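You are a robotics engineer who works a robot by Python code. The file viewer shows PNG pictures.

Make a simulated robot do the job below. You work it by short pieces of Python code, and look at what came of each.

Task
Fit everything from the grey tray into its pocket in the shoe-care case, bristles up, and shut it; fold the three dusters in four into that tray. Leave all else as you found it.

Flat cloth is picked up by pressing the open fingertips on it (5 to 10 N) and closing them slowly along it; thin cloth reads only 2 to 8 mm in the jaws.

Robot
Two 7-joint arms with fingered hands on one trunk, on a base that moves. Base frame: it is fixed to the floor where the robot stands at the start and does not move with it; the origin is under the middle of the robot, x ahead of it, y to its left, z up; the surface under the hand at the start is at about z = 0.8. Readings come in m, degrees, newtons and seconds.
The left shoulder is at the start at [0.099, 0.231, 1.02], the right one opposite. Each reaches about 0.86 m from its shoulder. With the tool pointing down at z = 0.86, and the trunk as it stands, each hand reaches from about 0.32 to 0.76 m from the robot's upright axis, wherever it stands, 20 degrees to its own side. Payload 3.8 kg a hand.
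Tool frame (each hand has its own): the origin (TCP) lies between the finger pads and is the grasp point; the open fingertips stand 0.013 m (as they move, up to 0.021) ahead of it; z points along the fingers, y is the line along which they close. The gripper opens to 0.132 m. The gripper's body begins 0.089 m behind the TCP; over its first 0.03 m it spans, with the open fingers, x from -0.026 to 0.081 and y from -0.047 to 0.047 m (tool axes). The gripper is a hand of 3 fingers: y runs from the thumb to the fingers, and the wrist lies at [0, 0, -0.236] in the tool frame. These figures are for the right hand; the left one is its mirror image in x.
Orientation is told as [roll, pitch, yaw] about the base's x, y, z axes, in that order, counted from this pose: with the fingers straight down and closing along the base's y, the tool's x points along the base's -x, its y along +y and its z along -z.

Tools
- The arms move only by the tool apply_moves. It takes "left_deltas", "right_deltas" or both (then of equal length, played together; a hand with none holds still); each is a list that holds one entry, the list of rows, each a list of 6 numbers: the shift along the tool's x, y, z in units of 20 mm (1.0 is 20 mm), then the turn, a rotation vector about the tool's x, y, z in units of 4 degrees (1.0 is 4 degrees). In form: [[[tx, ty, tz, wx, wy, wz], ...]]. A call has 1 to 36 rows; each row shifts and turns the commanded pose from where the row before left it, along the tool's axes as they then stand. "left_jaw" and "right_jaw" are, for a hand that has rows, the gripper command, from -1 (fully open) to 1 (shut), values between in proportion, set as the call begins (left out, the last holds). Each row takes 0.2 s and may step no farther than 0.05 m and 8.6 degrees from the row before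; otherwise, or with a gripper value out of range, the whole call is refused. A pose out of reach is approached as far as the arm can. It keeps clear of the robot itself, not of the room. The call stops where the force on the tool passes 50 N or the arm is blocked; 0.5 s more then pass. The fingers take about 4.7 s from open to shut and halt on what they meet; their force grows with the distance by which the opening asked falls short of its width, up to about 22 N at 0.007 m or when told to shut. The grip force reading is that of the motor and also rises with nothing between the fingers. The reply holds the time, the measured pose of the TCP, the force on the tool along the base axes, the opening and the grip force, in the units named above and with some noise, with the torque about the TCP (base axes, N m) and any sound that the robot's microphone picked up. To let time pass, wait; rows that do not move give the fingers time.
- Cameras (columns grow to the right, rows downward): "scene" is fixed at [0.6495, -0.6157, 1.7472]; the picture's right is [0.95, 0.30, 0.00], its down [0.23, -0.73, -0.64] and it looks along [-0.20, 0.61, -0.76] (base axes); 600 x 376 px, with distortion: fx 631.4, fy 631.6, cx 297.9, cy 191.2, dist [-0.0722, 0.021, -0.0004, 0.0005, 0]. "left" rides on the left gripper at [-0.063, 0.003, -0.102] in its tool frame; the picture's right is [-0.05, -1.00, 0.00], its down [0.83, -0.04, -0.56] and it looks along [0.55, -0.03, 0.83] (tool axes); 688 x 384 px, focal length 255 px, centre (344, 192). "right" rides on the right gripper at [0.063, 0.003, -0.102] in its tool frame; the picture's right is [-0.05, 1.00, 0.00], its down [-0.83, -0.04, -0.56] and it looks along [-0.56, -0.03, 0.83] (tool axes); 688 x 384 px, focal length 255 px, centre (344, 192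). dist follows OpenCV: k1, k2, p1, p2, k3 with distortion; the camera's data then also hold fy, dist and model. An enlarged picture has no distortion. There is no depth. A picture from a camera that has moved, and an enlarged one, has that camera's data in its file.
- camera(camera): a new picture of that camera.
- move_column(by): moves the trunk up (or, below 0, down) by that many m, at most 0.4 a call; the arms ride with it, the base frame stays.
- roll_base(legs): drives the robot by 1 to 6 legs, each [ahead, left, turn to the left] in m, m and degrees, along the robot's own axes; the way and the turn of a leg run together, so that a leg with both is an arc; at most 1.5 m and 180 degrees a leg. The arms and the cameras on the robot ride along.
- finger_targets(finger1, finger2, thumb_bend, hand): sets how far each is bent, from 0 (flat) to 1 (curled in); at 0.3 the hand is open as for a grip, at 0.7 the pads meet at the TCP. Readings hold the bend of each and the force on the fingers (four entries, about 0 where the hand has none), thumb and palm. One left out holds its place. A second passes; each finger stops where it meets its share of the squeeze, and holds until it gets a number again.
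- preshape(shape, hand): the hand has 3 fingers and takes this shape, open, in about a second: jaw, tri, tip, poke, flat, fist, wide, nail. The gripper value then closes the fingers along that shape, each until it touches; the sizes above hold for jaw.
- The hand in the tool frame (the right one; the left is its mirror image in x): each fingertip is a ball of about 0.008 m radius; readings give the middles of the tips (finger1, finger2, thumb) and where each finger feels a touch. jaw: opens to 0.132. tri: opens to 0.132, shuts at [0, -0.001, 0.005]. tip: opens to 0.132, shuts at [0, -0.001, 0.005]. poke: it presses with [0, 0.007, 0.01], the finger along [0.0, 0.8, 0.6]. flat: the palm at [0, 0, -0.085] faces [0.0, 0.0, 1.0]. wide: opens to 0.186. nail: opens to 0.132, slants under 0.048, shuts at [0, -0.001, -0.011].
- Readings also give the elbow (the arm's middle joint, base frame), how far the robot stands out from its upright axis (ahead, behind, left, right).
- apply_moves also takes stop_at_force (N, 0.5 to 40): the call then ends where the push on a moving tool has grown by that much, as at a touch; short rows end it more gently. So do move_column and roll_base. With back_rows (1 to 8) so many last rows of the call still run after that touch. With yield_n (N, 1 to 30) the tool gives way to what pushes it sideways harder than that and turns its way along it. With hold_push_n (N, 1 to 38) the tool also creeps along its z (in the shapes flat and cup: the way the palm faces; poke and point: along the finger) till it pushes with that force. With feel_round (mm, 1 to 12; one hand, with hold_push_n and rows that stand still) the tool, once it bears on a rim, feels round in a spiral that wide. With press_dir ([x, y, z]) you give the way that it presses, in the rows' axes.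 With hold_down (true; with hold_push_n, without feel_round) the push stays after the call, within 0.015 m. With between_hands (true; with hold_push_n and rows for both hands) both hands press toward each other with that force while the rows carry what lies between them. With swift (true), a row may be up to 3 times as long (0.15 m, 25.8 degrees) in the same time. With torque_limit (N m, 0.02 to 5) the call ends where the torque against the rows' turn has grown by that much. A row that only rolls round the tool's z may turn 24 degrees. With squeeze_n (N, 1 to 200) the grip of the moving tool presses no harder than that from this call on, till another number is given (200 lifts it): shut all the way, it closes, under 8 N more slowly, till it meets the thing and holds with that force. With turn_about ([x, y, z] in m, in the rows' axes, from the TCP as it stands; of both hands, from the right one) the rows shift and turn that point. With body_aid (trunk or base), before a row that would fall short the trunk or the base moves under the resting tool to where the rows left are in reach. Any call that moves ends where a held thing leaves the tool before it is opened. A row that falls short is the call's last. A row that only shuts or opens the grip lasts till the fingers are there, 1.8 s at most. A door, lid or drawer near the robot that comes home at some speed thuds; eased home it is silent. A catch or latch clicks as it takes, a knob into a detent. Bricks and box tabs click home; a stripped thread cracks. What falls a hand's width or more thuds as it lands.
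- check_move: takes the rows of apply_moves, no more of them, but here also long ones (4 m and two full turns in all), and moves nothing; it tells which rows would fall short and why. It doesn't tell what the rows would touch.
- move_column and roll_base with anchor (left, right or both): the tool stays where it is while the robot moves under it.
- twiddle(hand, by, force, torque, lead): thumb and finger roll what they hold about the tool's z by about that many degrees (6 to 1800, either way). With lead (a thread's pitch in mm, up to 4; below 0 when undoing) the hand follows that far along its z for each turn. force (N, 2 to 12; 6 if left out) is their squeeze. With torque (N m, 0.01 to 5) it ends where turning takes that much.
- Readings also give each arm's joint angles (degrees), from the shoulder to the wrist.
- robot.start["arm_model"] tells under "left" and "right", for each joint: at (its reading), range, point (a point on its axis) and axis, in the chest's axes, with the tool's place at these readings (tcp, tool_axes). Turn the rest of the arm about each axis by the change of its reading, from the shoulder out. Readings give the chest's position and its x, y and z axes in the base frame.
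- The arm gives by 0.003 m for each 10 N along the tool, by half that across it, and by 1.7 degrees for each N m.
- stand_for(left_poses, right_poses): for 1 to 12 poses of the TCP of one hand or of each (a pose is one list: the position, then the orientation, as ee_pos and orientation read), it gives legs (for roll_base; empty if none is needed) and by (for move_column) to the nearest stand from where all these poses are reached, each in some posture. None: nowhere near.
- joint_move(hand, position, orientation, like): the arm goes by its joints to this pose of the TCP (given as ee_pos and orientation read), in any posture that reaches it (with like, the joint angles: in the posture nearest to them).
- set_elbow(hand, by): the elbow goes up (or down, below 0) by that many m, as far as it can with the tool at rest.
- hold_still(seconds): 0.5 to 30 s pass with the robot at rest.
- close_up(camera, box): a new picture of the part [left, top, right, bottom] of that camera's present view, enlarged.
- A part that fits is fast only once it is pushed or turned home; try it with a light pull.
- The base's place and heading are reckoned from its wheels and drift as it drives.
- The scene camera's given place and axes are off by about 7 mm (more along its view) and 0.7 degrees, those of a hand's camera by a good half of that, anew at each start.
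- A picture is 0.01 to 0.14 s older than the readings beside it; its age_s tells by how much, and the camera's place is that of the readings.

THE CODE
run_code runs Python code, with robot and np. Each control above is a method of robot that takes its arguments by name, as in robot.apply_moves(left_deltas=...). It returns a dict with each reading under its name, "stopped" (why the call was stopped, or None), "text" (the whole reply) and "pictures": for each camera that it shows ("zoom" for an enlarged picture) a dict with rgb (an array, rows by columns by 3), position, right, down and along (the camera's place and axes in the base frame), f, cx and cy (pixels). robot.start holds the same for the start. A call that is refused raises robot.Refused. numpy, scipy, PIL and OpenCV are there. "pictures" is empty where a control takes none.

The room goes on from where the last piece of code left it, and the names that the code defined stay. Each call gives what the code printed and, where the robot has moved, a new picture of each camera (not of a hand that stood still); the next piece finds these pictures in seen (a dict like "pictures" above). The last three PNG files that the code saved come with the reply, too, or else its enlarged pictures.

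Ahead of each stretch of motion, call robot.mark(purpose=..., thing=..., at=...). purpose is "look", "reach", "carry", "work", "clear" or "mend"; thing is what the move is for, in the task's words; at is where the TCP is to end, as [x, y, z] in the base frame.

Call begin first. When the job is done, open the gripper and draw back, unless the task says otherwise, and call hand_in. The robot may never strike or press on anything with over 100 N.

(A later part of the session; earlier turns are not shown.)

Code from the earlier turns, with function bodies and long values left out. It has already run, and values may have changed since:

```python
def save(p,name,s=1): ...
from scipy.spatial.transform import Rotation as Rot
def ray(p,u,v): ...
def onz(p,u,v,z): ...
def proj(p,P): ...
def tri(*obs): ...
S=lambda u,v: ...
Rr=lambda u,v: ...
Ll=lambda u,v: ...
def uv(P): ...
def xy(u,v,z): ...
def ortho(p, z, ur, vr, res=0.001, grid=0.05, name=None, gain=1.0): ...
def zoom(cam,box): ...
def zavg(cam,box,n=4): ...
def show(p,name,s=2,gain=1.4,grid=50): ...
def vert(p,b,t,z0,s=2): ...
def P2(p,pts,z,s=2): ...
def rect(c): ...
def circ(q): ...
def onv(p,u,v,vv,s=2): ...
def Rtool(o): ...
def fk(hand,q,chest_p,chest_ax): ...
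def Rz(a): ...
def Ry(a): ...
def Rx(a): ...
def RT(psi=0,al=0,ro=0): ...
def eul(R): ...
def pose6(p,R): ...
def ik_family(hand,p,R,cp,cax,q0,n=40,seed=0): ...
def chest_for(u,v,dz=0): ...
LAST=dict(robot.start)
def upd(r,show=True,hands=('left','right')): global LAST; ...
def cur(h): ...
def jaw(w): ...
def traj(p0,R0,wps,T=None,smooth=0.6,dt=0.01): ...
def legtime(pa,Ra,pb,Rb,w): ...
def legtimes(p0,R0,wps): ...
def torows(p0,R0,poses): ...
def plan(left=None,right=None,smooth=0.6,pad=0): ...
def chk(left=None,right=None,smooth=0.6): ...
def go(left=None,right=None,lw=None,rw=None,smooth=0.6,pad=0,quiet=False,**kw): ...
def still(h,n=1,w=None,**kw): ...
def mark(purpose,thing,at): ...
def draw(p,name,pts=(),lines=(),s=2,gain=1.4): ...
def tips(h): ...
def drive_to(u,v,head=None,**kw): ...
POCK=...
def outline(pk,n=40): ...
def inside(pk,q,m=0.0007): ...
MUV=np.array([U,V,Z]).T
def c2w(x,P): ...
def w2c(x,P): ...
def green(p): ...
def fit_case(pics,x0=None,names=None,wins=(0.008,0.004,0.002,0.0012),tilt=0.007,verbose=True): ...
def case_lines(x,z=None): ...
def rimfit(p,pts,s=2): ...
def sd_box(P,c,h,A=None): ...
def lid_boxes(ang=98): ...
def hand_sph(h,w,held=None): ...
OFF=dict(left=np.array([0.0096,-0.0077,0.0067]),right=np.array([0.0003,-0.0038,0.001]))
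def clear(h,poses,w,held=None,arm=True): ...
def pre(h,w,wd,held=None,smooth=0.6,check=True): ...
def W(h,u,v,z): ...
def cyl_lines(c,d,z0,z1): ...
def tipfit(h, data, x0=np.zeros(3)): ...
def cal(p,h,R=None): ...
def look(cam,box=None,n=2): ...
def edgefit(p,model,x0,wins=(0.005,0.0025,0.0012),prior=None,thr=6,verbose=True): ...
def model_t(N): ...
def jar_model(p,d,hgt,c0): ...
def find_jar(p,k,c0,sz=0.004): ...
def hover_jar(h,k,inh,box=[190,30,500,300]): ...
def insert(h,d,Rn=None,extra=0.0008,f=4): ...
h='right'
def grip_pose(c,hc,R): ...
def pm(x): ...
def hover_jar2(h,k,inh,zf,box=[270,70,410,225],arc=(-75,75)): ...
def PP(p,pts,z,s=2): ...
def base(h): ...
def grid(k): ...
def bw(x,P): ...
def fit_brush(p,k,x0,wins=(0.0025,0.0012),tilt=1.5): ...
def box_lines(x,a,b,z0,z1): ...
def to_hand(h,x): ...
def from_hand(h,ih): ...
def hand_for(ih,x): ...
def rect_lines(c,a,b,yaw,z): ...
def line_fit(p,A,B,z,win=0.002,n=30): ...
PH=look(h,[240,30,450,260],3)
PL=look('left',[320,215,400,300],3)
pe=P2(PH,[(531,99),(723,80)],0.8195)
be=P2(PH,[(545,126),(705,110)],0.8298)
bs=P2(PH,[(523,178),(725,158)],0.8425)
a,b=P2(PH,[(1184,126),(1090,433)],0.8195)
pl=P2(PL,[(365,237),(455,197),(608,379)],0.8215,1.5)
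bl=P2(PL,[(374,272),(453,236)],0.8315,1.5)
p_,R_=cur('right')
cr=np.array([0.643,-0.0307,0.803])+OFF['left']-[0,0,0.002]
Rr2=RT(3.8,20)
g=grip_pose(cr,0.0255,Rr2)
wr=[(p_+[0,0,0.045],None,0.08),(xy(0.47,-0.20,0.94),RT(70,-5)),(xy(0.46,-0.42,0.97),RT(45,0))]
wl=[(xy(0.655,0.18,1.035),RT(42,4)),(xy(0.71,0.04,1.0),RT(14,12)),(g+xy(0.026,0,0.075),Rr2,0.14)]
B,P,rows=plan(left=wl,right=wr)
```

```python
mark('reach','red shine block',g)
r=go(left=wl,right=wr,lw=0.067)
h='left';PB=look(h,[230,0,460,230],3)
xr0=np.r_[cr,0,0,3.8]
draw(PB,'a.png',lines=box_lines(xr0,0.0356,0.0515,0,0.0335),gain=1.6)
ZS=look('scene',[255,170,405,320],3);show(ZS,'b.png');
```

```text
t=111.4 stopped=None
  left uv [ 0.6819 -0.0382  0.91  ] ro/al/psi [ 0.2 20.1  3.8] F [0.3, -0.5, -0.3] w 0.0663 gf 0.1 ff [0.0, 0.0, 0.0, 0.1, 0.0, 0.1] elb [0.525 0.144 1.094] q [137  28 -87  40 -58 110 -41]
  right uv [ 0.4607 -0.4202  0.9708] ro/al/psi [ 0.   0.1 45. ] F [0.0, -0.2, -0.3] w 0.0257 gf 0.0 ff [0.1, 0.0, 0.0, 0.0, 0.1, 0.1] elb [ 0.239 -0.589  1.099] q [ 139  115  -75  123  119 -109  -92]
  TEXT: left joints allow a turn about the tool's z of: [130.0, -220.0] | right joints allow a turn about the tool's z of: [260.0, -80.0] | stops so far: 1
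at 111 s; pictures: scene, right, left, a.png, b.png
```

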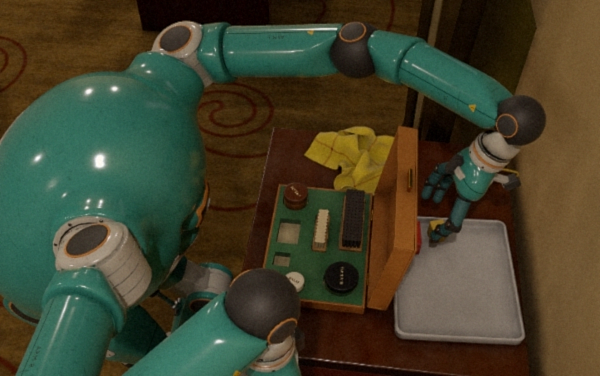

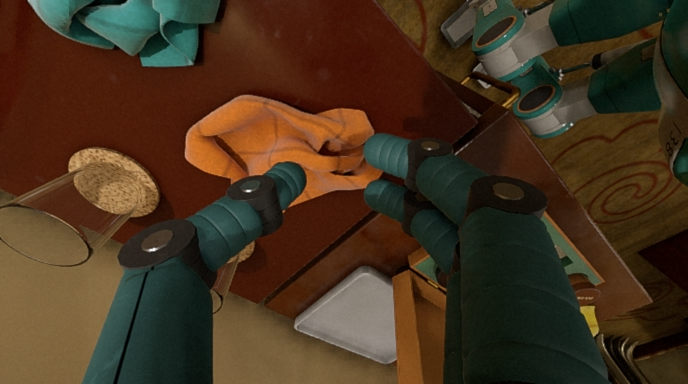

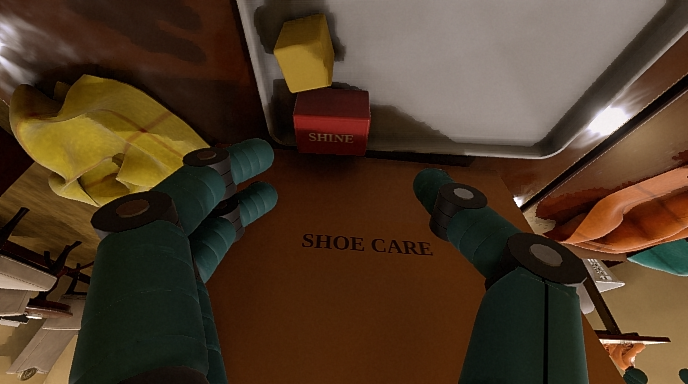

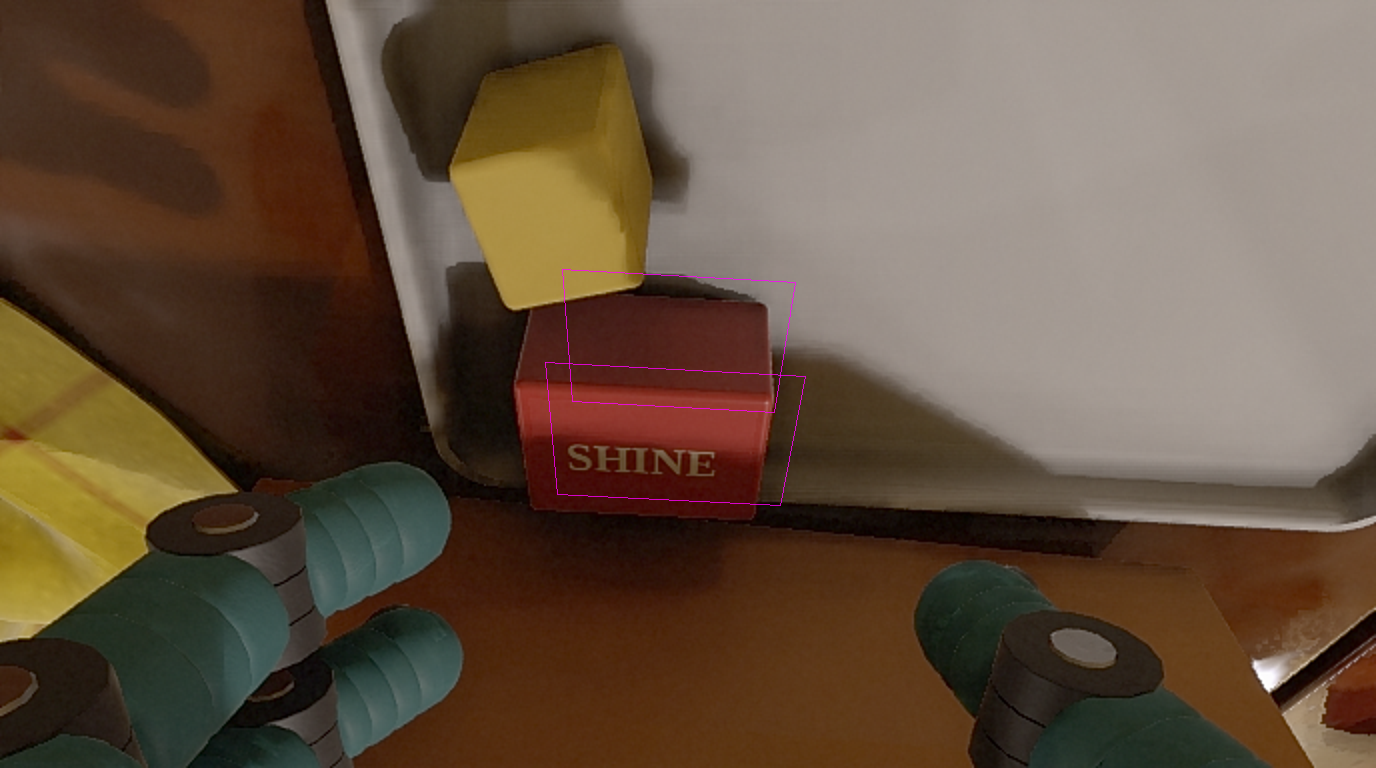

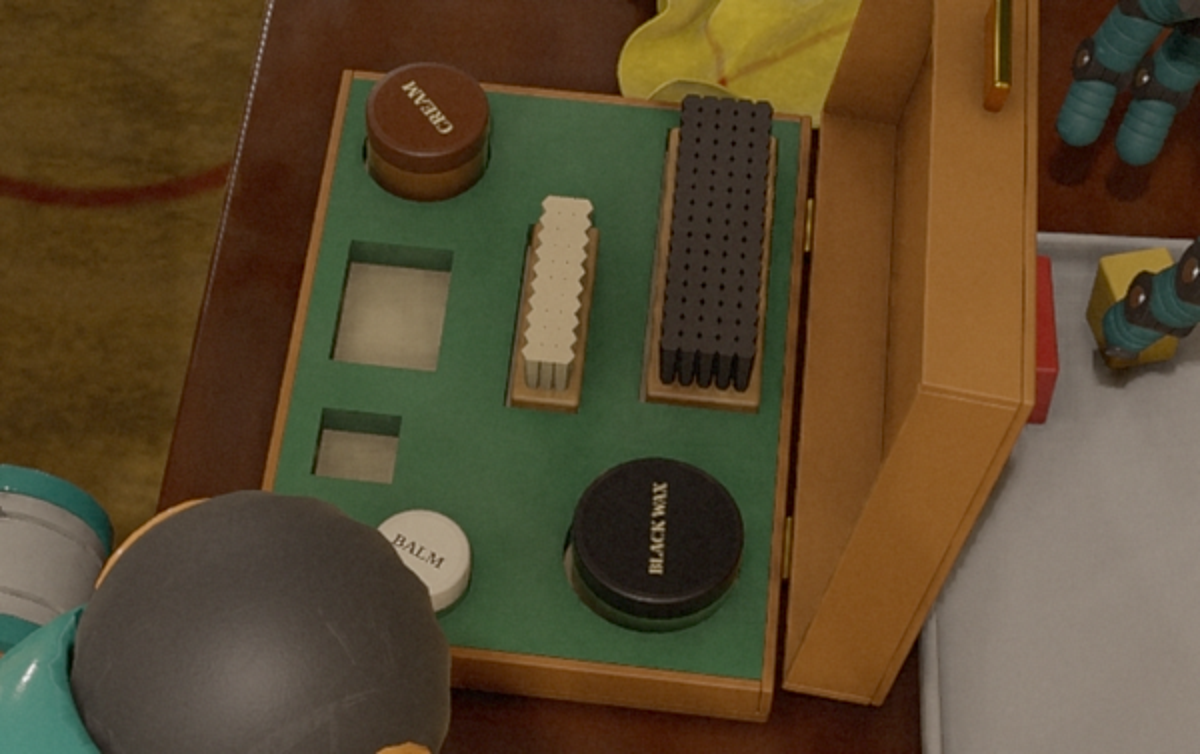

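```python
def box_model(p,a,b,hh,x0,rr=0.0005):
    cam=Rot.from_euler('xyz',x0[3:6],degrees=True).inv().apply(uv(p['position'])-x0[:3]);c=np.array([0,0,hh/2]);hs=np.array([a,b,hh])/2;P=[];N=[];T=[]
    for ax in range(3):
        i,j=[k for k in range(3) if k!=ax]
        for si in (1,-1):
            for sj in (1,-1):
                vi=si*(cam[i]-c[i])>hs[i];vj=sj*(cam[j]-c[j])>hs[j]
                if vi==vj: continue
                for t in np.linspace(-0.75,0.75,11):
                    q=c.copy();q[ax]+=t*hs[ax];q[i]+=si*(hs[i]-rr*0.7);q[j]+=sj*(hs[j]-rr*0.7);tt=np.eye(3)[ax]
                    n=np.cross(tt,q-cam);n/=np.linalg.norm(n);n*=np.sign(n[i]*si+n[j]*sj);P.append(q);N.append(n);T.append(tt)
    return np.array(P),np.array(N),np.array(T)
def fit_box(p,dims,x0,wins=(0.004,0.002,0.001),sz=0.003,tilt=0.5):
    global model_t
    P,N,T=box_model(p,*dims,np.array(x0,float));sc=np.array([1,1,1,1e3,1e3,1e3]);old=model_t
    Rw=lambda x:MUV@Rot.from_euler('xyz',(x*sc)[3:6],degrees=True).as_matrix()
    Tw=T@Rw(np.array(x0)/sc).T;model_t=lambda N_:Tw
    try: x=edgefit(p,lambda x:(bw(x*sc,P),N@Rw(x).T),np.array(x0)/sc,wins=wins,prior=lambda x:np.r_[(x[2]-x0[2])/sz,((x*sc)[3:5]-np.array(x0[3:5]))/tilt],verbose=False)*sc
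    finally: model_t=old
    print('box',np.round(x,4));return x
BOX=dict(red=(0.0356,0.0516,0.0335),yellow=(0.0258,0.0258,0.0345))
c=P2(PB,[(514,381),(774,398),(755,521),(532,510)],0.8365);print(rect(c))
xr1=fit_box(PB,BOX['red'],[*c.mean(0)[:2],0.803,0,0,3.8],wins=(0.002,0.001))
c=P2(PB,[(450,168),(600,140),(645,285),(510,312)],0.8375);print(rect(c))
xy1=fit_box(PB,BOX['yellow'],[*c.mean(0)[:2],0.803,0,0,20],wins=(0.002,0.001))
draw(PB,'a.png',lines=box_lines(xr1,*BOX['red'][:2],0,BOX['red'][2])+box_lines(xy1,*BOX['yellow'][:2],0,BOX['yellow'][2]),s=1.5)
RA=look('right');ZT3=look('right',[15,0,245,128],3);ZO3=look('right',[175,85,395,215],3);show(ZT3,'b.png',s=1.5);show(ZO3,'c.png',s=1.5);
```

```text
(array([ 0.6468, -0.0321]), array([0.0532, 0.036 , 0.0533, 0.0368]), np.float64(-86.6))
box [ 0.6518 -0.0317  0.8091  0.149   0.197   3.4205]
(array([ 0.6964, -0.0124]), array([0.0252, 0.0254, 0.0262, 0.0265]), np.float64(-71.9))
box [ 0.7006 -0.0132  0.8088 -1.2413 -1.9976 18.7227]
at 111 s; pictures: a.png, b.png, c.png
```

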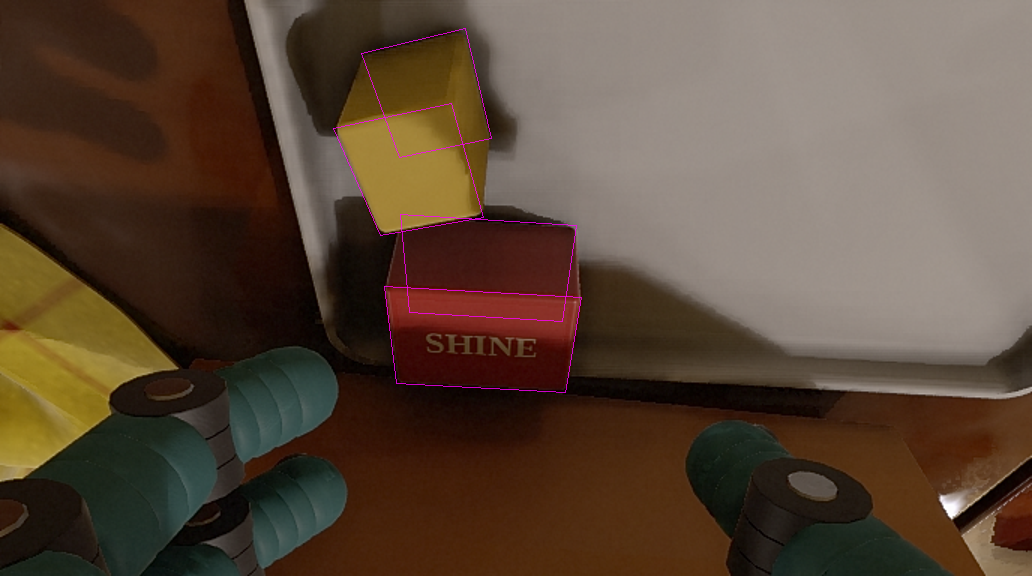

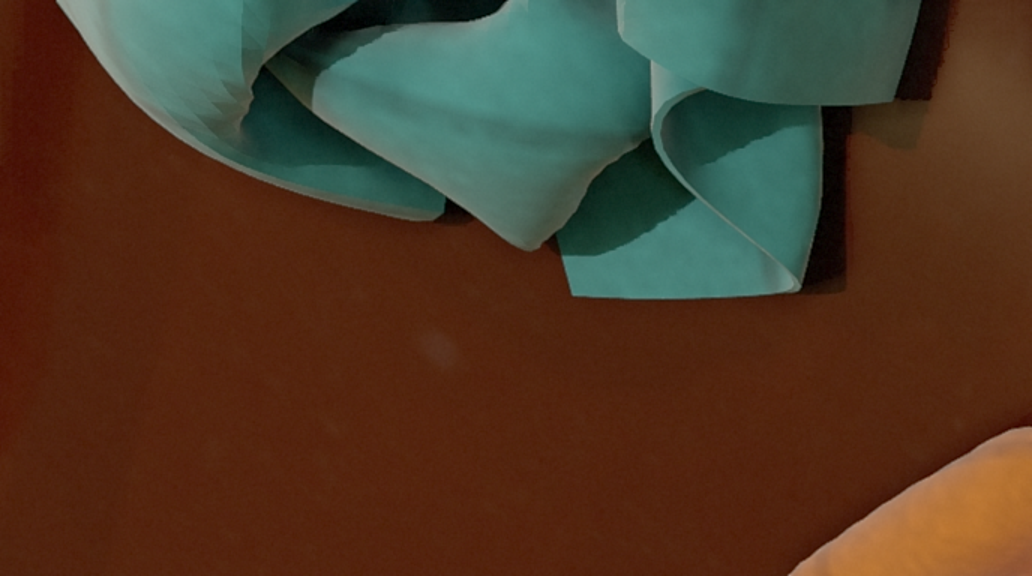

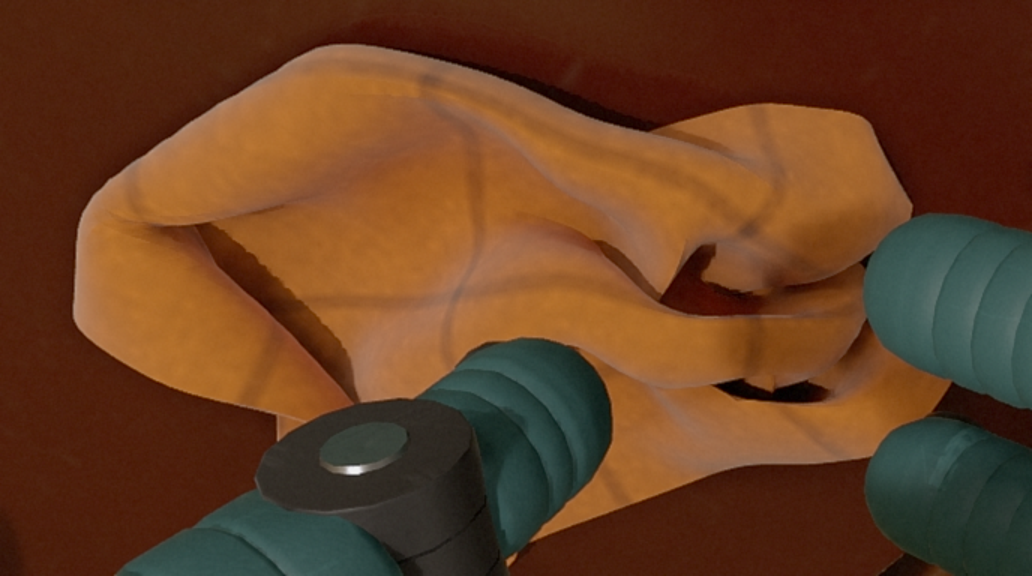

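```python
Rr2=RT(3.4,20);g=grip_pose(xr1,0.0252,Rr2)
mark('reach','red shine block',g)
r=robot.set_elbow(hand='left',by=0.045);upd(r,True,('left',))
OFF['left']=np.array([0.0085,-0.002,0.006])
w=[(g+xy(0.008,0,0.025),Rr2,0.09),(g,Rr2,0.04)]
B,P,rows=plan(left=w);c=clear(h,P[h],0.066);print(c);assert c['lid'][0]>0.004 and c['forearm'][0]>0.02
r=go(left=w,smooth=0.4,stop_at_force=5) if False else go(left=w,smooth=0.4)
r=still(h,1,w=0.0,squeeze_n=12);print(LAST['left_fingertips'])
PH=look(h,[230,40,460,260],3);xr2=fit_box(PH,BOX['red'],xr1,wins=(0.003,0.0015,0.001),sz=0.002,tilt=1.5)
draw(PH,'a.png',lines=box_lines(xr2,*BOX['red'][:2],0,BOX['red'][2]),s=1.5,gain=1.8);
```

```text
t=112.9 stopped=None
  left uv [ 0.6816 -0.0386  0.9103] ro/al/psi [ 0.  19.8  3.6] F [0.5, -0.4, -0.3] w 0.0664 gf 0.1 ff [0.0, 0.1, 0.0, 0.0, 0.1, 0.1] elb [0.506 0.121 1.138] q [ 148   25 -125   40  -26  100  -51]
  TEXT: stops so far: 1
{'lid': (0.008, 8, (0.03, 0.0, -0.09)), 'wall': (0.046, 0, (0.0, 0.0, -0.24)), 'glass': (0.275, 0, (0.0, -0.06, -0.04)), 'forearm': (0.043, 9, [0.5, 0.14, 1.15]), 'reach': 0.602}
t=114.9 stopped=None
  left uv [ 0.6528 -0.0315  0.8391] ro/al/psi [ 0.1 20.3  3.7] F [1.0, -0.9, 0.6] w 0.0662 gf 0.0 ff [1.2, 0.1, 0.0, 0.0, 0.1, 0.0] elb [0.513 0.159 1.136] q [ 146   31 -122   60  -30   86  -45]
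  TEXT: left joints allow a turn about the tool's z of: [140.0, -230.0] | stops so far: 1
t=116.4 stopped=None
  left uv [ 0.653  -0.0313  0.8387] ro/al/psi [ 0.1 20.3  3.7] F [0.6, -0.4, -0.3] w 0.0471 gf 11.6 ff [5.3, 5.2, 0.1, 0.0, 10.5, 0.0] elb [0.513 0.159 1.136] q [ 146   31 -122   60  -30   86  -45]
  TEXT: left joints allow a turn about the tool's z of: [140.0, -230.0] | stops so far: 1
[[-0.0113, 0.032, 0.0053], [0.0118, 0.0327, 0.0055], [-0.0004, -0.0318, 0.0041]]
box [ 0.653  -0.0319  0.8098 -0.1255 -0.7359  3.4986]
at 116 s; pictures: scene, left, a.png
```

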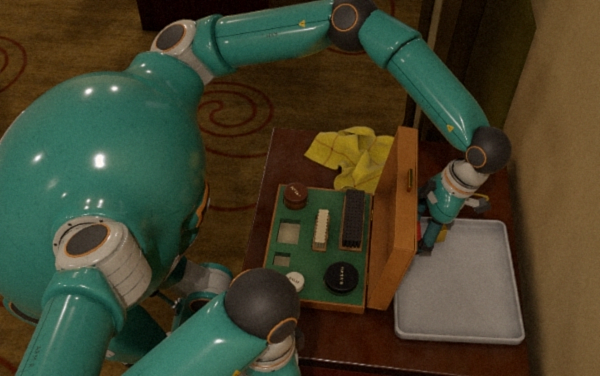

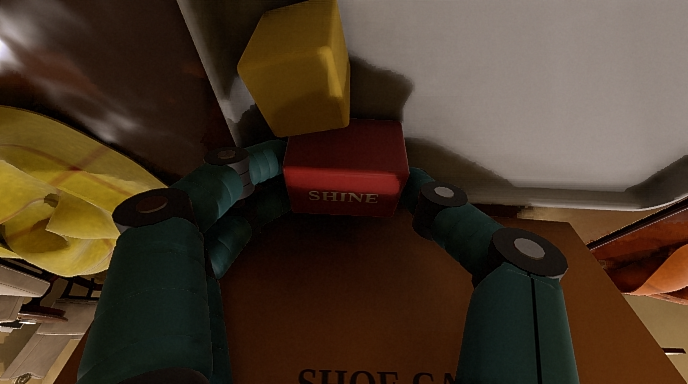

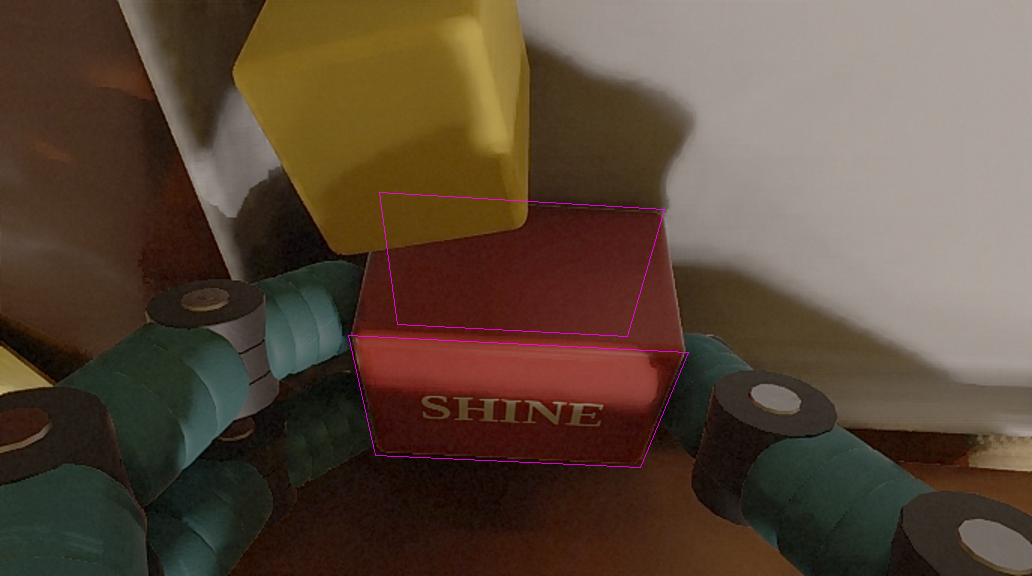

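```python
ih=to_hand(h,np.r_[xr2[:3],0,-0.3,xr2[5]]);pk=POCK['red'];p_,R_=cur(h)
hov,Rp=hand_for(ih,[pk[1]+0.009,pk[2]-0.003,0.8235+0.011,0,0,0.2])
held=[(0,y_,0.013,0.024) for y_ in (-0.01,0.01)]
w=[(p_+xy(0.008,0,0.045),None,0.08),(xy(0.70,0.03,0.93),RT(4,19)),(xy(0.68,0.175,0.94),RT(4,16)),(xy(0.50,0.175,0.94),RT(2,16)),(xy(0.44,0.0,0.915),Rp),(hov+[0,0,0.022],Rp,0.12),(hov,Rp,0.05)]
B,P,rows=plan(left=w);c=clear(h,P[h],0.048,held);print(c);cm=chk(left=w)
assert c['lid'][0]>0.005 and 'every row' in cm['text'];print(clear(h,P[h][4:],0.048,held))
mark('carry','red shine block',hov-[0,0,0.022])
r=go(left=w)
PH=look(h,[230,30,460,260],3);xr3=fit_box(PH,BOX['red'],from_hand(h,ih),wins=(0.0015,0.001),sz=0.001,tilt=1.0)
draw(PH,'a.png',lines=box_lines(xr3,*BOX['red'][:2],0,BOX['red'][2]),gain=1.8)
ZS=look('scene',[255,195,355,275],3);show(ZS,'b.png');
```

```text
{'lid': (0.008, 0, (0.03, 0.0, -0.09)), 'wall': (0.035, 6, (0.0, 0.0, -0.24)), 'glass': (0.284, 1, (0.0, -0.05, -0.04)), 'forearm': (0.04, 0, [0.51, 0.16, 1.14]), 'reach': 0.592}
27 rows: every row is in reach
left fingertips at the last pose, as now bent (base frame): [[0.437, 0.068, 0.854], [0.415, 0.064, 0.862], [0.438, 0.003, 0.859]]
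{'lid': (0.019, 0, (0.03, 0.0, -0.09)), 'wall': (0.035, 2, (0.0, 0.0, -0.24)), 'glass': (0.302, 0, (0.0, -0.05, -0.04)), 'forearm': (0.073, 22, [0.43, 0.19, 1.25]), 'reach': 0.592}
t=122.0 stopped=None
  left uv [ 0.4321 -0.0438  0.863 ] ro/al/psi [ 0.2 20.5  0.3] F [0.5, -0.7, -0.4] w 0.0469 gf 11.4 ff [5.5, 5.4, 0.1, 0.1, 11.0, 0.1] elb [0.494 0.242 1.168] q [148  48 -98 114 -45  72  -5]
  TEXT: left joints allow a turn about the tool's z of: [190.0, -200.0] | stops so far: 1
box [ 0.4321 -0.0444  0.8339 -0.1811 -0.6905  0.3445]
at 122 s; pictures: scene, left, a.png, b.png
```

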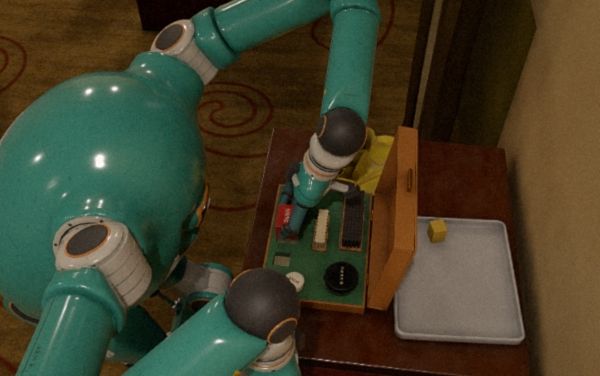

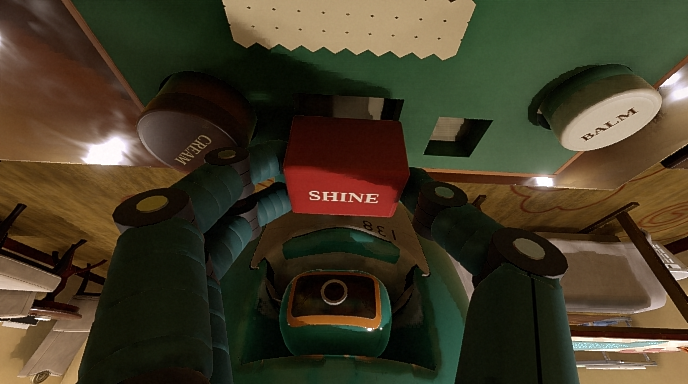

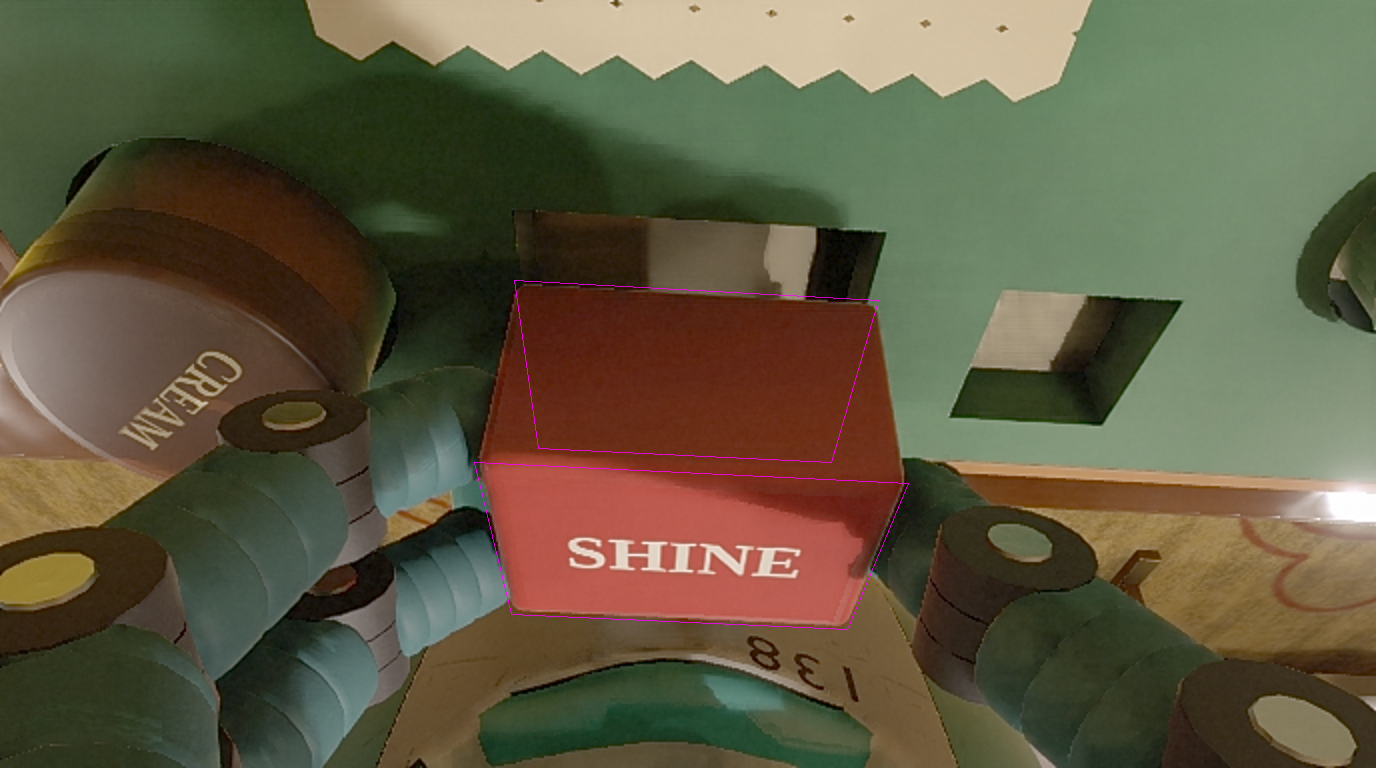

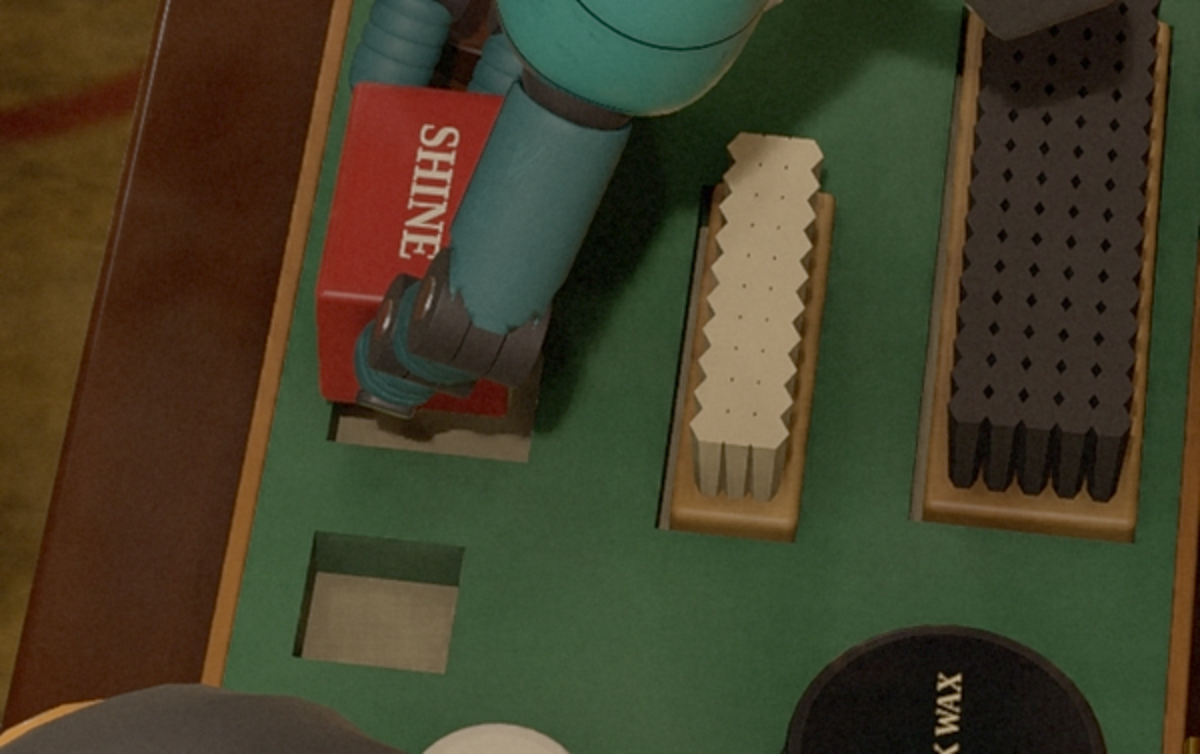

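```python
for dz in (0.008,0.010,0.012):
    pe=P2(PH,[(513,209),(887,232)],xr3[2]-dz);be=P2(PH,[(516,282),(878,302)],xr3[2])
    ps=P2(ZS,[(327,440),(528,463)],0.818);bs=P2(ZS,[(320,400),(507,419)],0.818+dz)
    print(dz,'hand: du',round((pe-be).mean(0)[0]-0.0015,4),'dv',round((pe-be).mean(0)[1],4),'len',round(np.linalg.norm(pe[0]-pe[1]),4),'yaw',np.degrees(np.arctan2(*((pe[0]-pe[1])[[0,1]])))*-1,'| scene du',round((ps-bs).mean(0)[0],4),'dv',round((ps-bs).mean(0)[1]+0.0015,4))
```

```text
0.008 hand: du 0.0046 dv 0.0 len 0.0531 yaw -0.1254424835575489 | scene du 0.0031 dv -0.0022
0.01 hand: du 0.0033 dv -0.0 len 0.0541 yaw -0.12544248355753004 | scene du 0.0029 dv -0.0008
0.012 hand: du 0.002 dv -0.0001 len 0.0551 yaw -0.12544248355756962 | scene du 0.0026 dv 0.0006
at 122 s; pictures: none, as the robot has not moved
```

```python
p_,R_=cur(h);mark('carry','red shine block',p_+xy(0.0027,0,-0.023))
r=insert(h,[0.0027,0.0,-0.011],Rn=Rz(-0.35)@R_,extra=-0.001)
show(look(h,[220,20,470,270]),'a.png',s=1.3,gain=1.7);show(look('scene',[255,195,355,275]),'c.png',s=1.5);
```

```text
t=124.2 stopped=stopped in row 8 (left hand): the force on the tool changed by as much as was asked; the commanded pose now lies on the row's line, as far along as the tool got
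  left uv [ 0.4351 -0.0442  0.843 ] ro/al/psi [ 0.3 20.5  0.3] F [0.6, -0.2, 0.8] w 0.047 gf 12.1 ff [6.9, 5.5, 0.1, 0.0, 11.3, 0.1] elb [0.5   0.239 1.157] q [146  46 -99 114 -47  71  -5]
  TEXT: left joints allow a turn about the tool's z of: [190.0, -200.0] | stops so far: 1 | stopped in row 8 (left hand): the force on the tool changed by as much as was asked; the commanded pose now lies on the row's line, as far along as the tool got
depth below foam mm 9.0
at 124 s; pictures: scene, left, a.png, c.png
```

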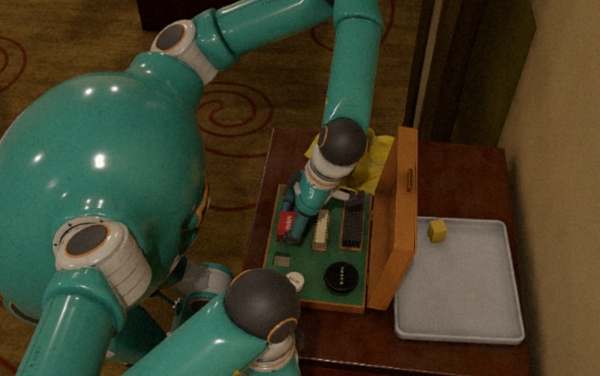

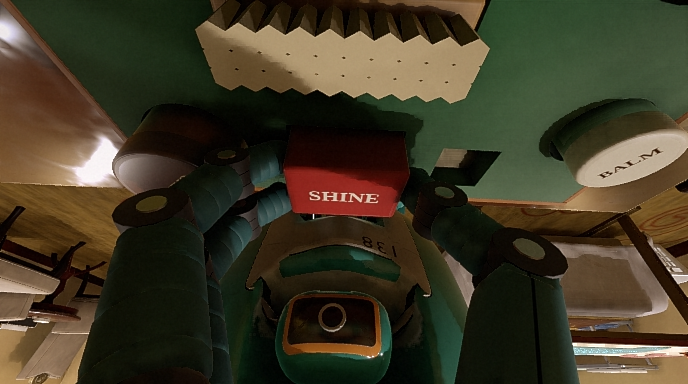

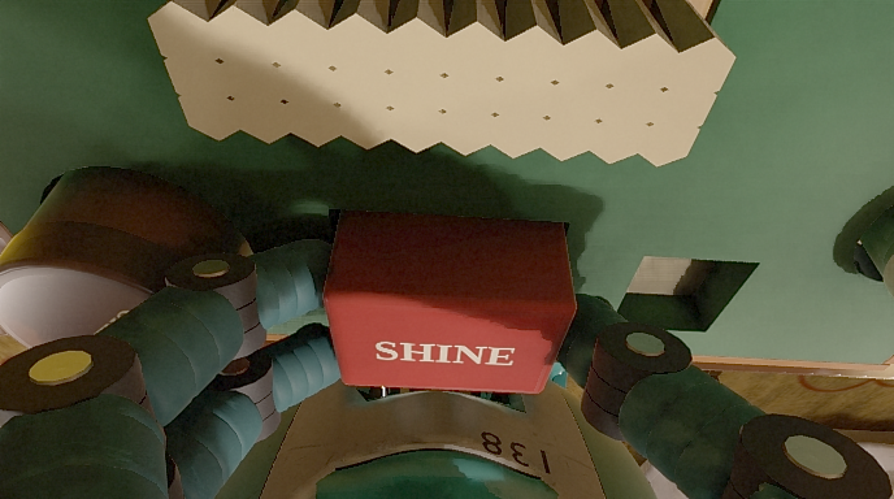

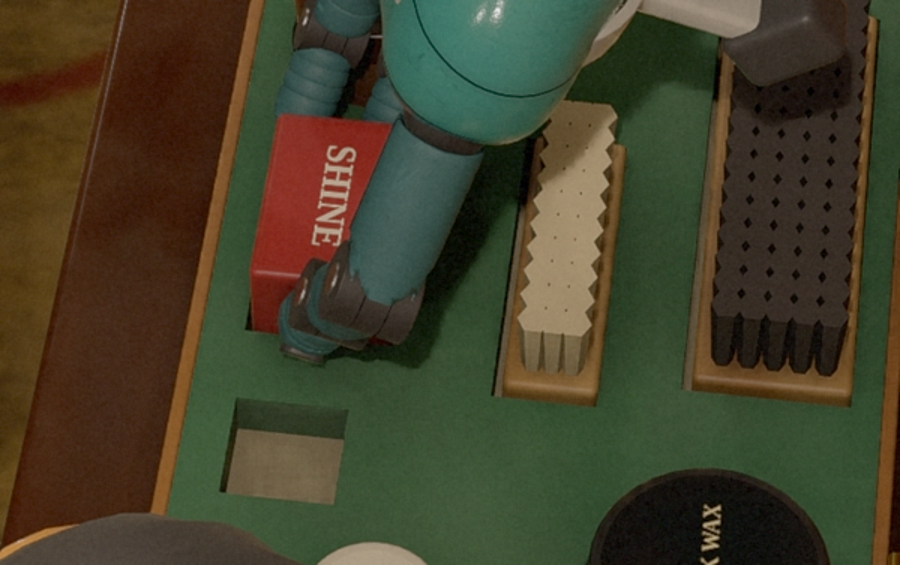

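```python
p_,R_=cur(h)
mark('clear','red shine block',p_+[0,0,0.05])
r=still(h,1,w=0.056)
Ry_=RT(19.3,0);g=grip_pose([0.7012,-0.0132,0.809],0.026,Ry_)
w=[(p_+xy(0.003,0,0.045),None,0.08),(xy(0.485,0.16,0.935),RT(8,10)),(xy(0.69,0.175,0.94),RT(15,3)),(xy(0.712,0.03,0.92),Ry_),(g+[0,0,0.05],Ry_,0.1)]
B,P,rows=plan(left=w);c=clear(h,P[h],0.056);print(c);cm=chk(left=w)
assert c['lid'][0]>0.01 and 'every row' in cm['text']
mark('reach','yellow block',g)
r=go(left=w)
PB=look(h,[250,40,440,220],3);xy2=fit_box(PB,BOX['yellow'],[0.7012,-0.0132,0.809,0,0,19.3],wins=(0.003,0.0015,0.001),tilt=0.3)
draw(PB,'a.png',lines=box_lines(xy2,*BOX['yellow'][:2],0,BOX['yellow'][2]),s=1.3);show(look('scene',[255,195,355,275]),'c.png',s=1.5);
```

```text
t=125.3 stopped=None
  left uv [ 0.4352 -0.0446  0.843 ] ro/al/psi [ 0.2 20.5  0.2] F [1.3, -1.9, 0.6] w 0.0548 gf 0.0 ff [1.9, 0.0, 0.0, 0.1, 0.1, 0.1] elb [0.5   0.239 1.157] q [146  46 -99 114 -47  71  -5]
  TEXT: left joints allow a turn about the tool's z of: [190.0, -200.0] | stops so far: 1
{'lid': (0.016, 24, (0.03, 0.0, -0.11)), 'wall': (0.062, 20, (-0.07, 0.0, -0.11)), 'glass': (0.303, 24, (0.0, -0.05, -0.04)), 'forearm': (0.059, 0, [0.5, 0.24, 1.16]), 'reach': 0.539}
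25 rows: every row is in reach
left fingertips at the last pose, as now bent (base frame): [[0.686, 0.149, 0.885], [0.664, 0.138, 0.885], [0.711, 0.081, 0.886]]
t=130.7 stopped=None
  left uv [ 0.7014 -0.0138  0.8893] ro/al/psi [-0.1  0.1 19. ] F [0.3, -0.1, -0.1] w 0.0558 gf 0.1 ff [0.0, 0.1, 0.1, 0.0, 0.0, 0.0] elb [0.513 0.219 1.134] q [142  42 -97  71 -64  86 -15]
  TEXT: left joints allow a turn about the tool's z of: [160.0, -210.0] | stops so far: 1
box [ 0.7024 -0.0125  0.8115 -0.0757 -0.1433 18.8489]
at 131 s; pictures: scene, left, a.png, c.png
```

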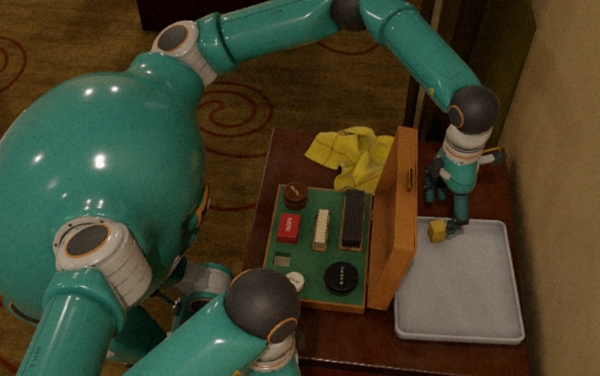

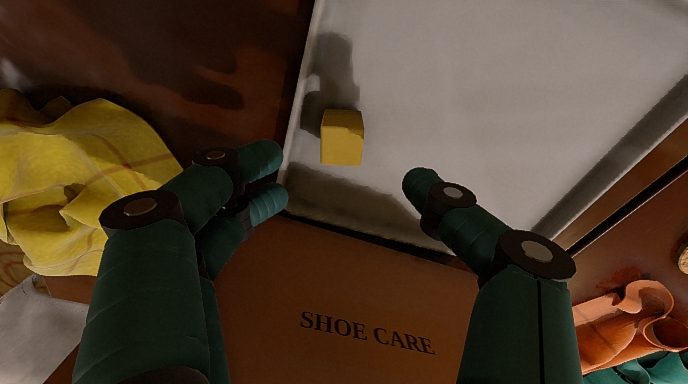

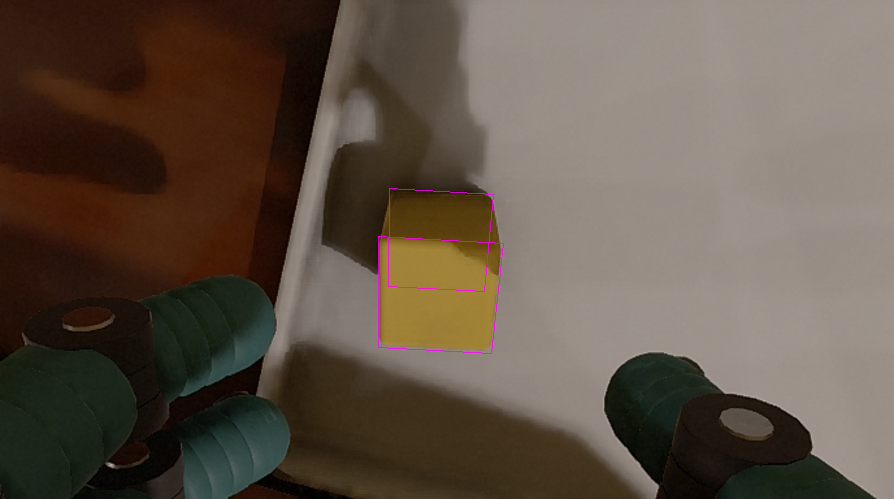

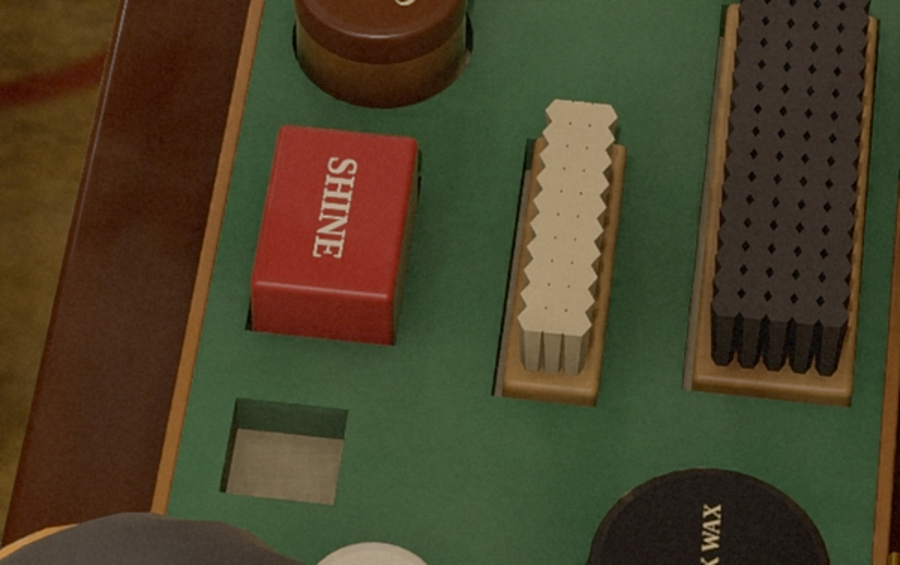

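```python
Ry_=RT(18.9,0);g=grip_pose([0.702,-0.0127,0.8105],0.0255,Ry_)
mark('reach','yellow block',g)
r=go(left=[(g+[0,0,0.02],Ry_,0.06),(g,Ry_,0.04)],lw=0.038,smooth=0.4)
r=still(h,1,w=0.0,squeeze_n=8);print(LAST['left_fingertips'])
PH=look(h,[260,70,430,230],3);xy3=fit_box(PH,BOX['yellow'],xy2,wins=(0.003,0.0015,0.001),sz=0.001,tilt=1.0)
draw(PH,'a.png',lines=box_lines(xy3,*BOX['yellow'][:2],0,BOX['yellow'][2]),s=1.3,gain=1.6);
```

```text
t=132.3 stopped=None
  left uv [ 0.7021 -0.0125  0.8417] ro/al/psi [-0.1  0.1 19. ] F [0.0, -0.5, 0.1] w 0.0376 gf 0.1 ff [0.1, 0.0, 0.1, 0.0, 0.0, 0.0] elb [0.52  0.222 1.116] q [ 139   42 -100   74  -66   80  -14]
  TEXT: left joints allow a turn about the tool's z of: [160.0, -210.0] | stops so far: 1
t=133.8 stopped=None
  left uv [ 0.702  -0.0126  0.8414] ro/al/psi [-0.1  0.1 19. ] F [-0.1, -0.3, 0.0] w 0.0221 gf 7.8 ff [3.6, 3.3, 0.0, 0.0, 6.9, 0.0] elb [0.52  0.222 1.116] q [ 139   42 -100   74  -66   80  -14]
  TEXT: left joints allow a turn about the tool's z of: [160.0, -210.0] | stops so far: 1
[[-0.0115, 0.0191, 0.0053], [0.0113, 0.0194, 0.0045], [-0.0002, -0.0186, 0.0046]]
box [ 0.7026 -0.0133  0.8104 -0.5451 -1.3087 18.1951]
at 134 s; pictures: scene, left, a.png
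```

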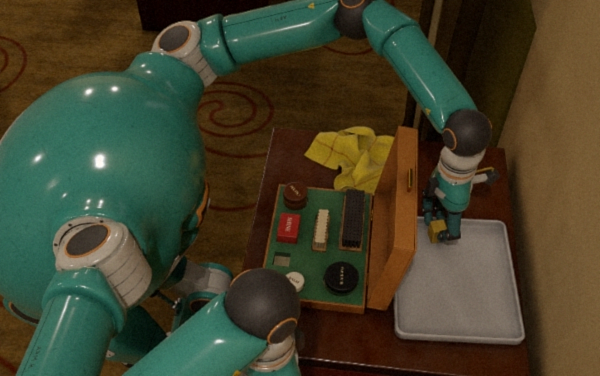

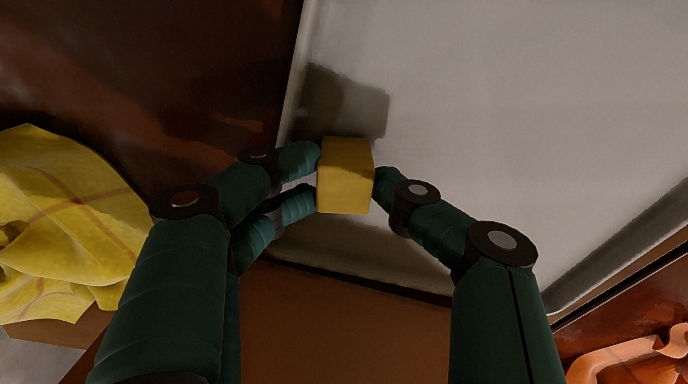

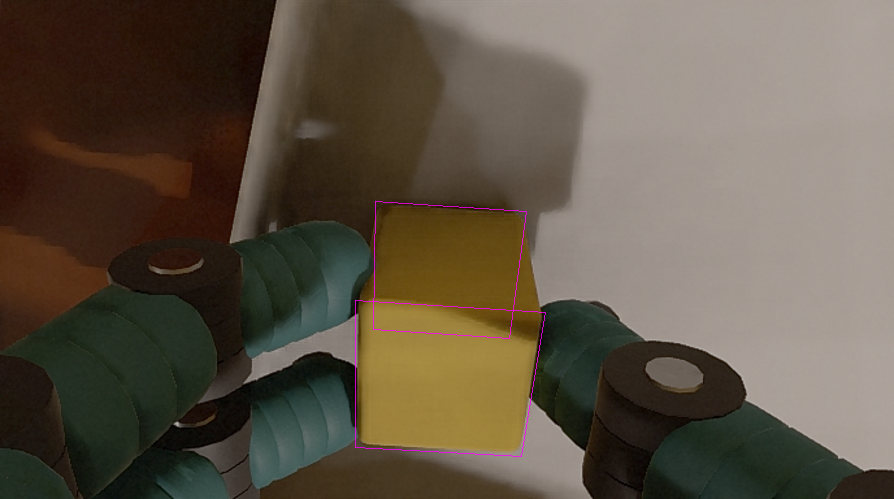

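```python
ih=to_hand(h,np.r_[xy3[:3],0,0,xy3[5]]);pk=POCK['yellow'];p_,R_=cur(h)
hov,Rp=hand_for(ih,[pk[1]+0.0118,pk[2]-0.0025,0.823+0.010,0,0,90.0])
held=[(0,0,0.014,0.022)]
w=[(p_+xy(0.002,0,0.05),None,0.1),(xy(0.69,0.165,0.935),RT(35,0)),(xy(0.50,0.16,0.935),RT(62,0)),(xy(0.435,-0.06,0.915),Rp),(hov+[0,0,0.025],Rp,0.12),(hov,Rp,0.05)]
B,P,rows=plan(left=w);c=clear(h,P[h],0.023,held);print(c);cm=chk(left=w)
assert c['lid'][0]>0.01 and 'every row' in cm['text']
mark('carry','yellow block',hov-[0,0,0.022])
r=go(left=w)
PH=look(h,[260,70,430,230],3);xy4=fit_box(PH,BOX['yellow'],from_hand(h,ih),wins=(0.0015,0.001),sz=0.001,tilt=1.0)
draw(PH,'a.png',lines=box_lines(xy4,*BOX['yellow'][:2],0,BOX['yellow'][2]),gain=1.8)
ZS=look('scene',[240,220,340,283],3);show(ZS,'b.png');
```

```text
{'lid': (0.015, 5, (0.03, 0.0, -0.09)), 'wall': (0.069, 2, (-0.07, 0.0, -0.11)), 'glass': (0.309, 0, (0.0, -0.05, -0.04)), 'forearm': (0.041, 0, [0.52, 0.22, 1.12]), 'reach': 0.537}
27 rows: every row is in reach
left fingertips at the last pose, as now bent (base frame): [[0.422, -0.02, 0.858], [0.426, -0.044, 0.858], [0.461, -0.025, 0.86]]
t=139.6 stopped=None
  left uv [ 0.4306 -0.108   0.8633] ro/al/psi [-0.4  0.1 90.8] F [0.3, 0.1, -0.3] w 0.0223 gf 7.9 ff [3.8, 3.5, 0.1, 0.0, 7.2, 0.1] elb [0.497 0.175 1.172] q [150  36 -88 117 -66  74 110]
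  TEXT: left joints allow a turn about the tool's z of: [290.0, -70.0] | stops so far: 1
box [ 0.4305 -0.1078  0.8322 -0.4539 -1.2644 89.9015]
at 140 s; pictures: scene, left, a.png, b.png
```

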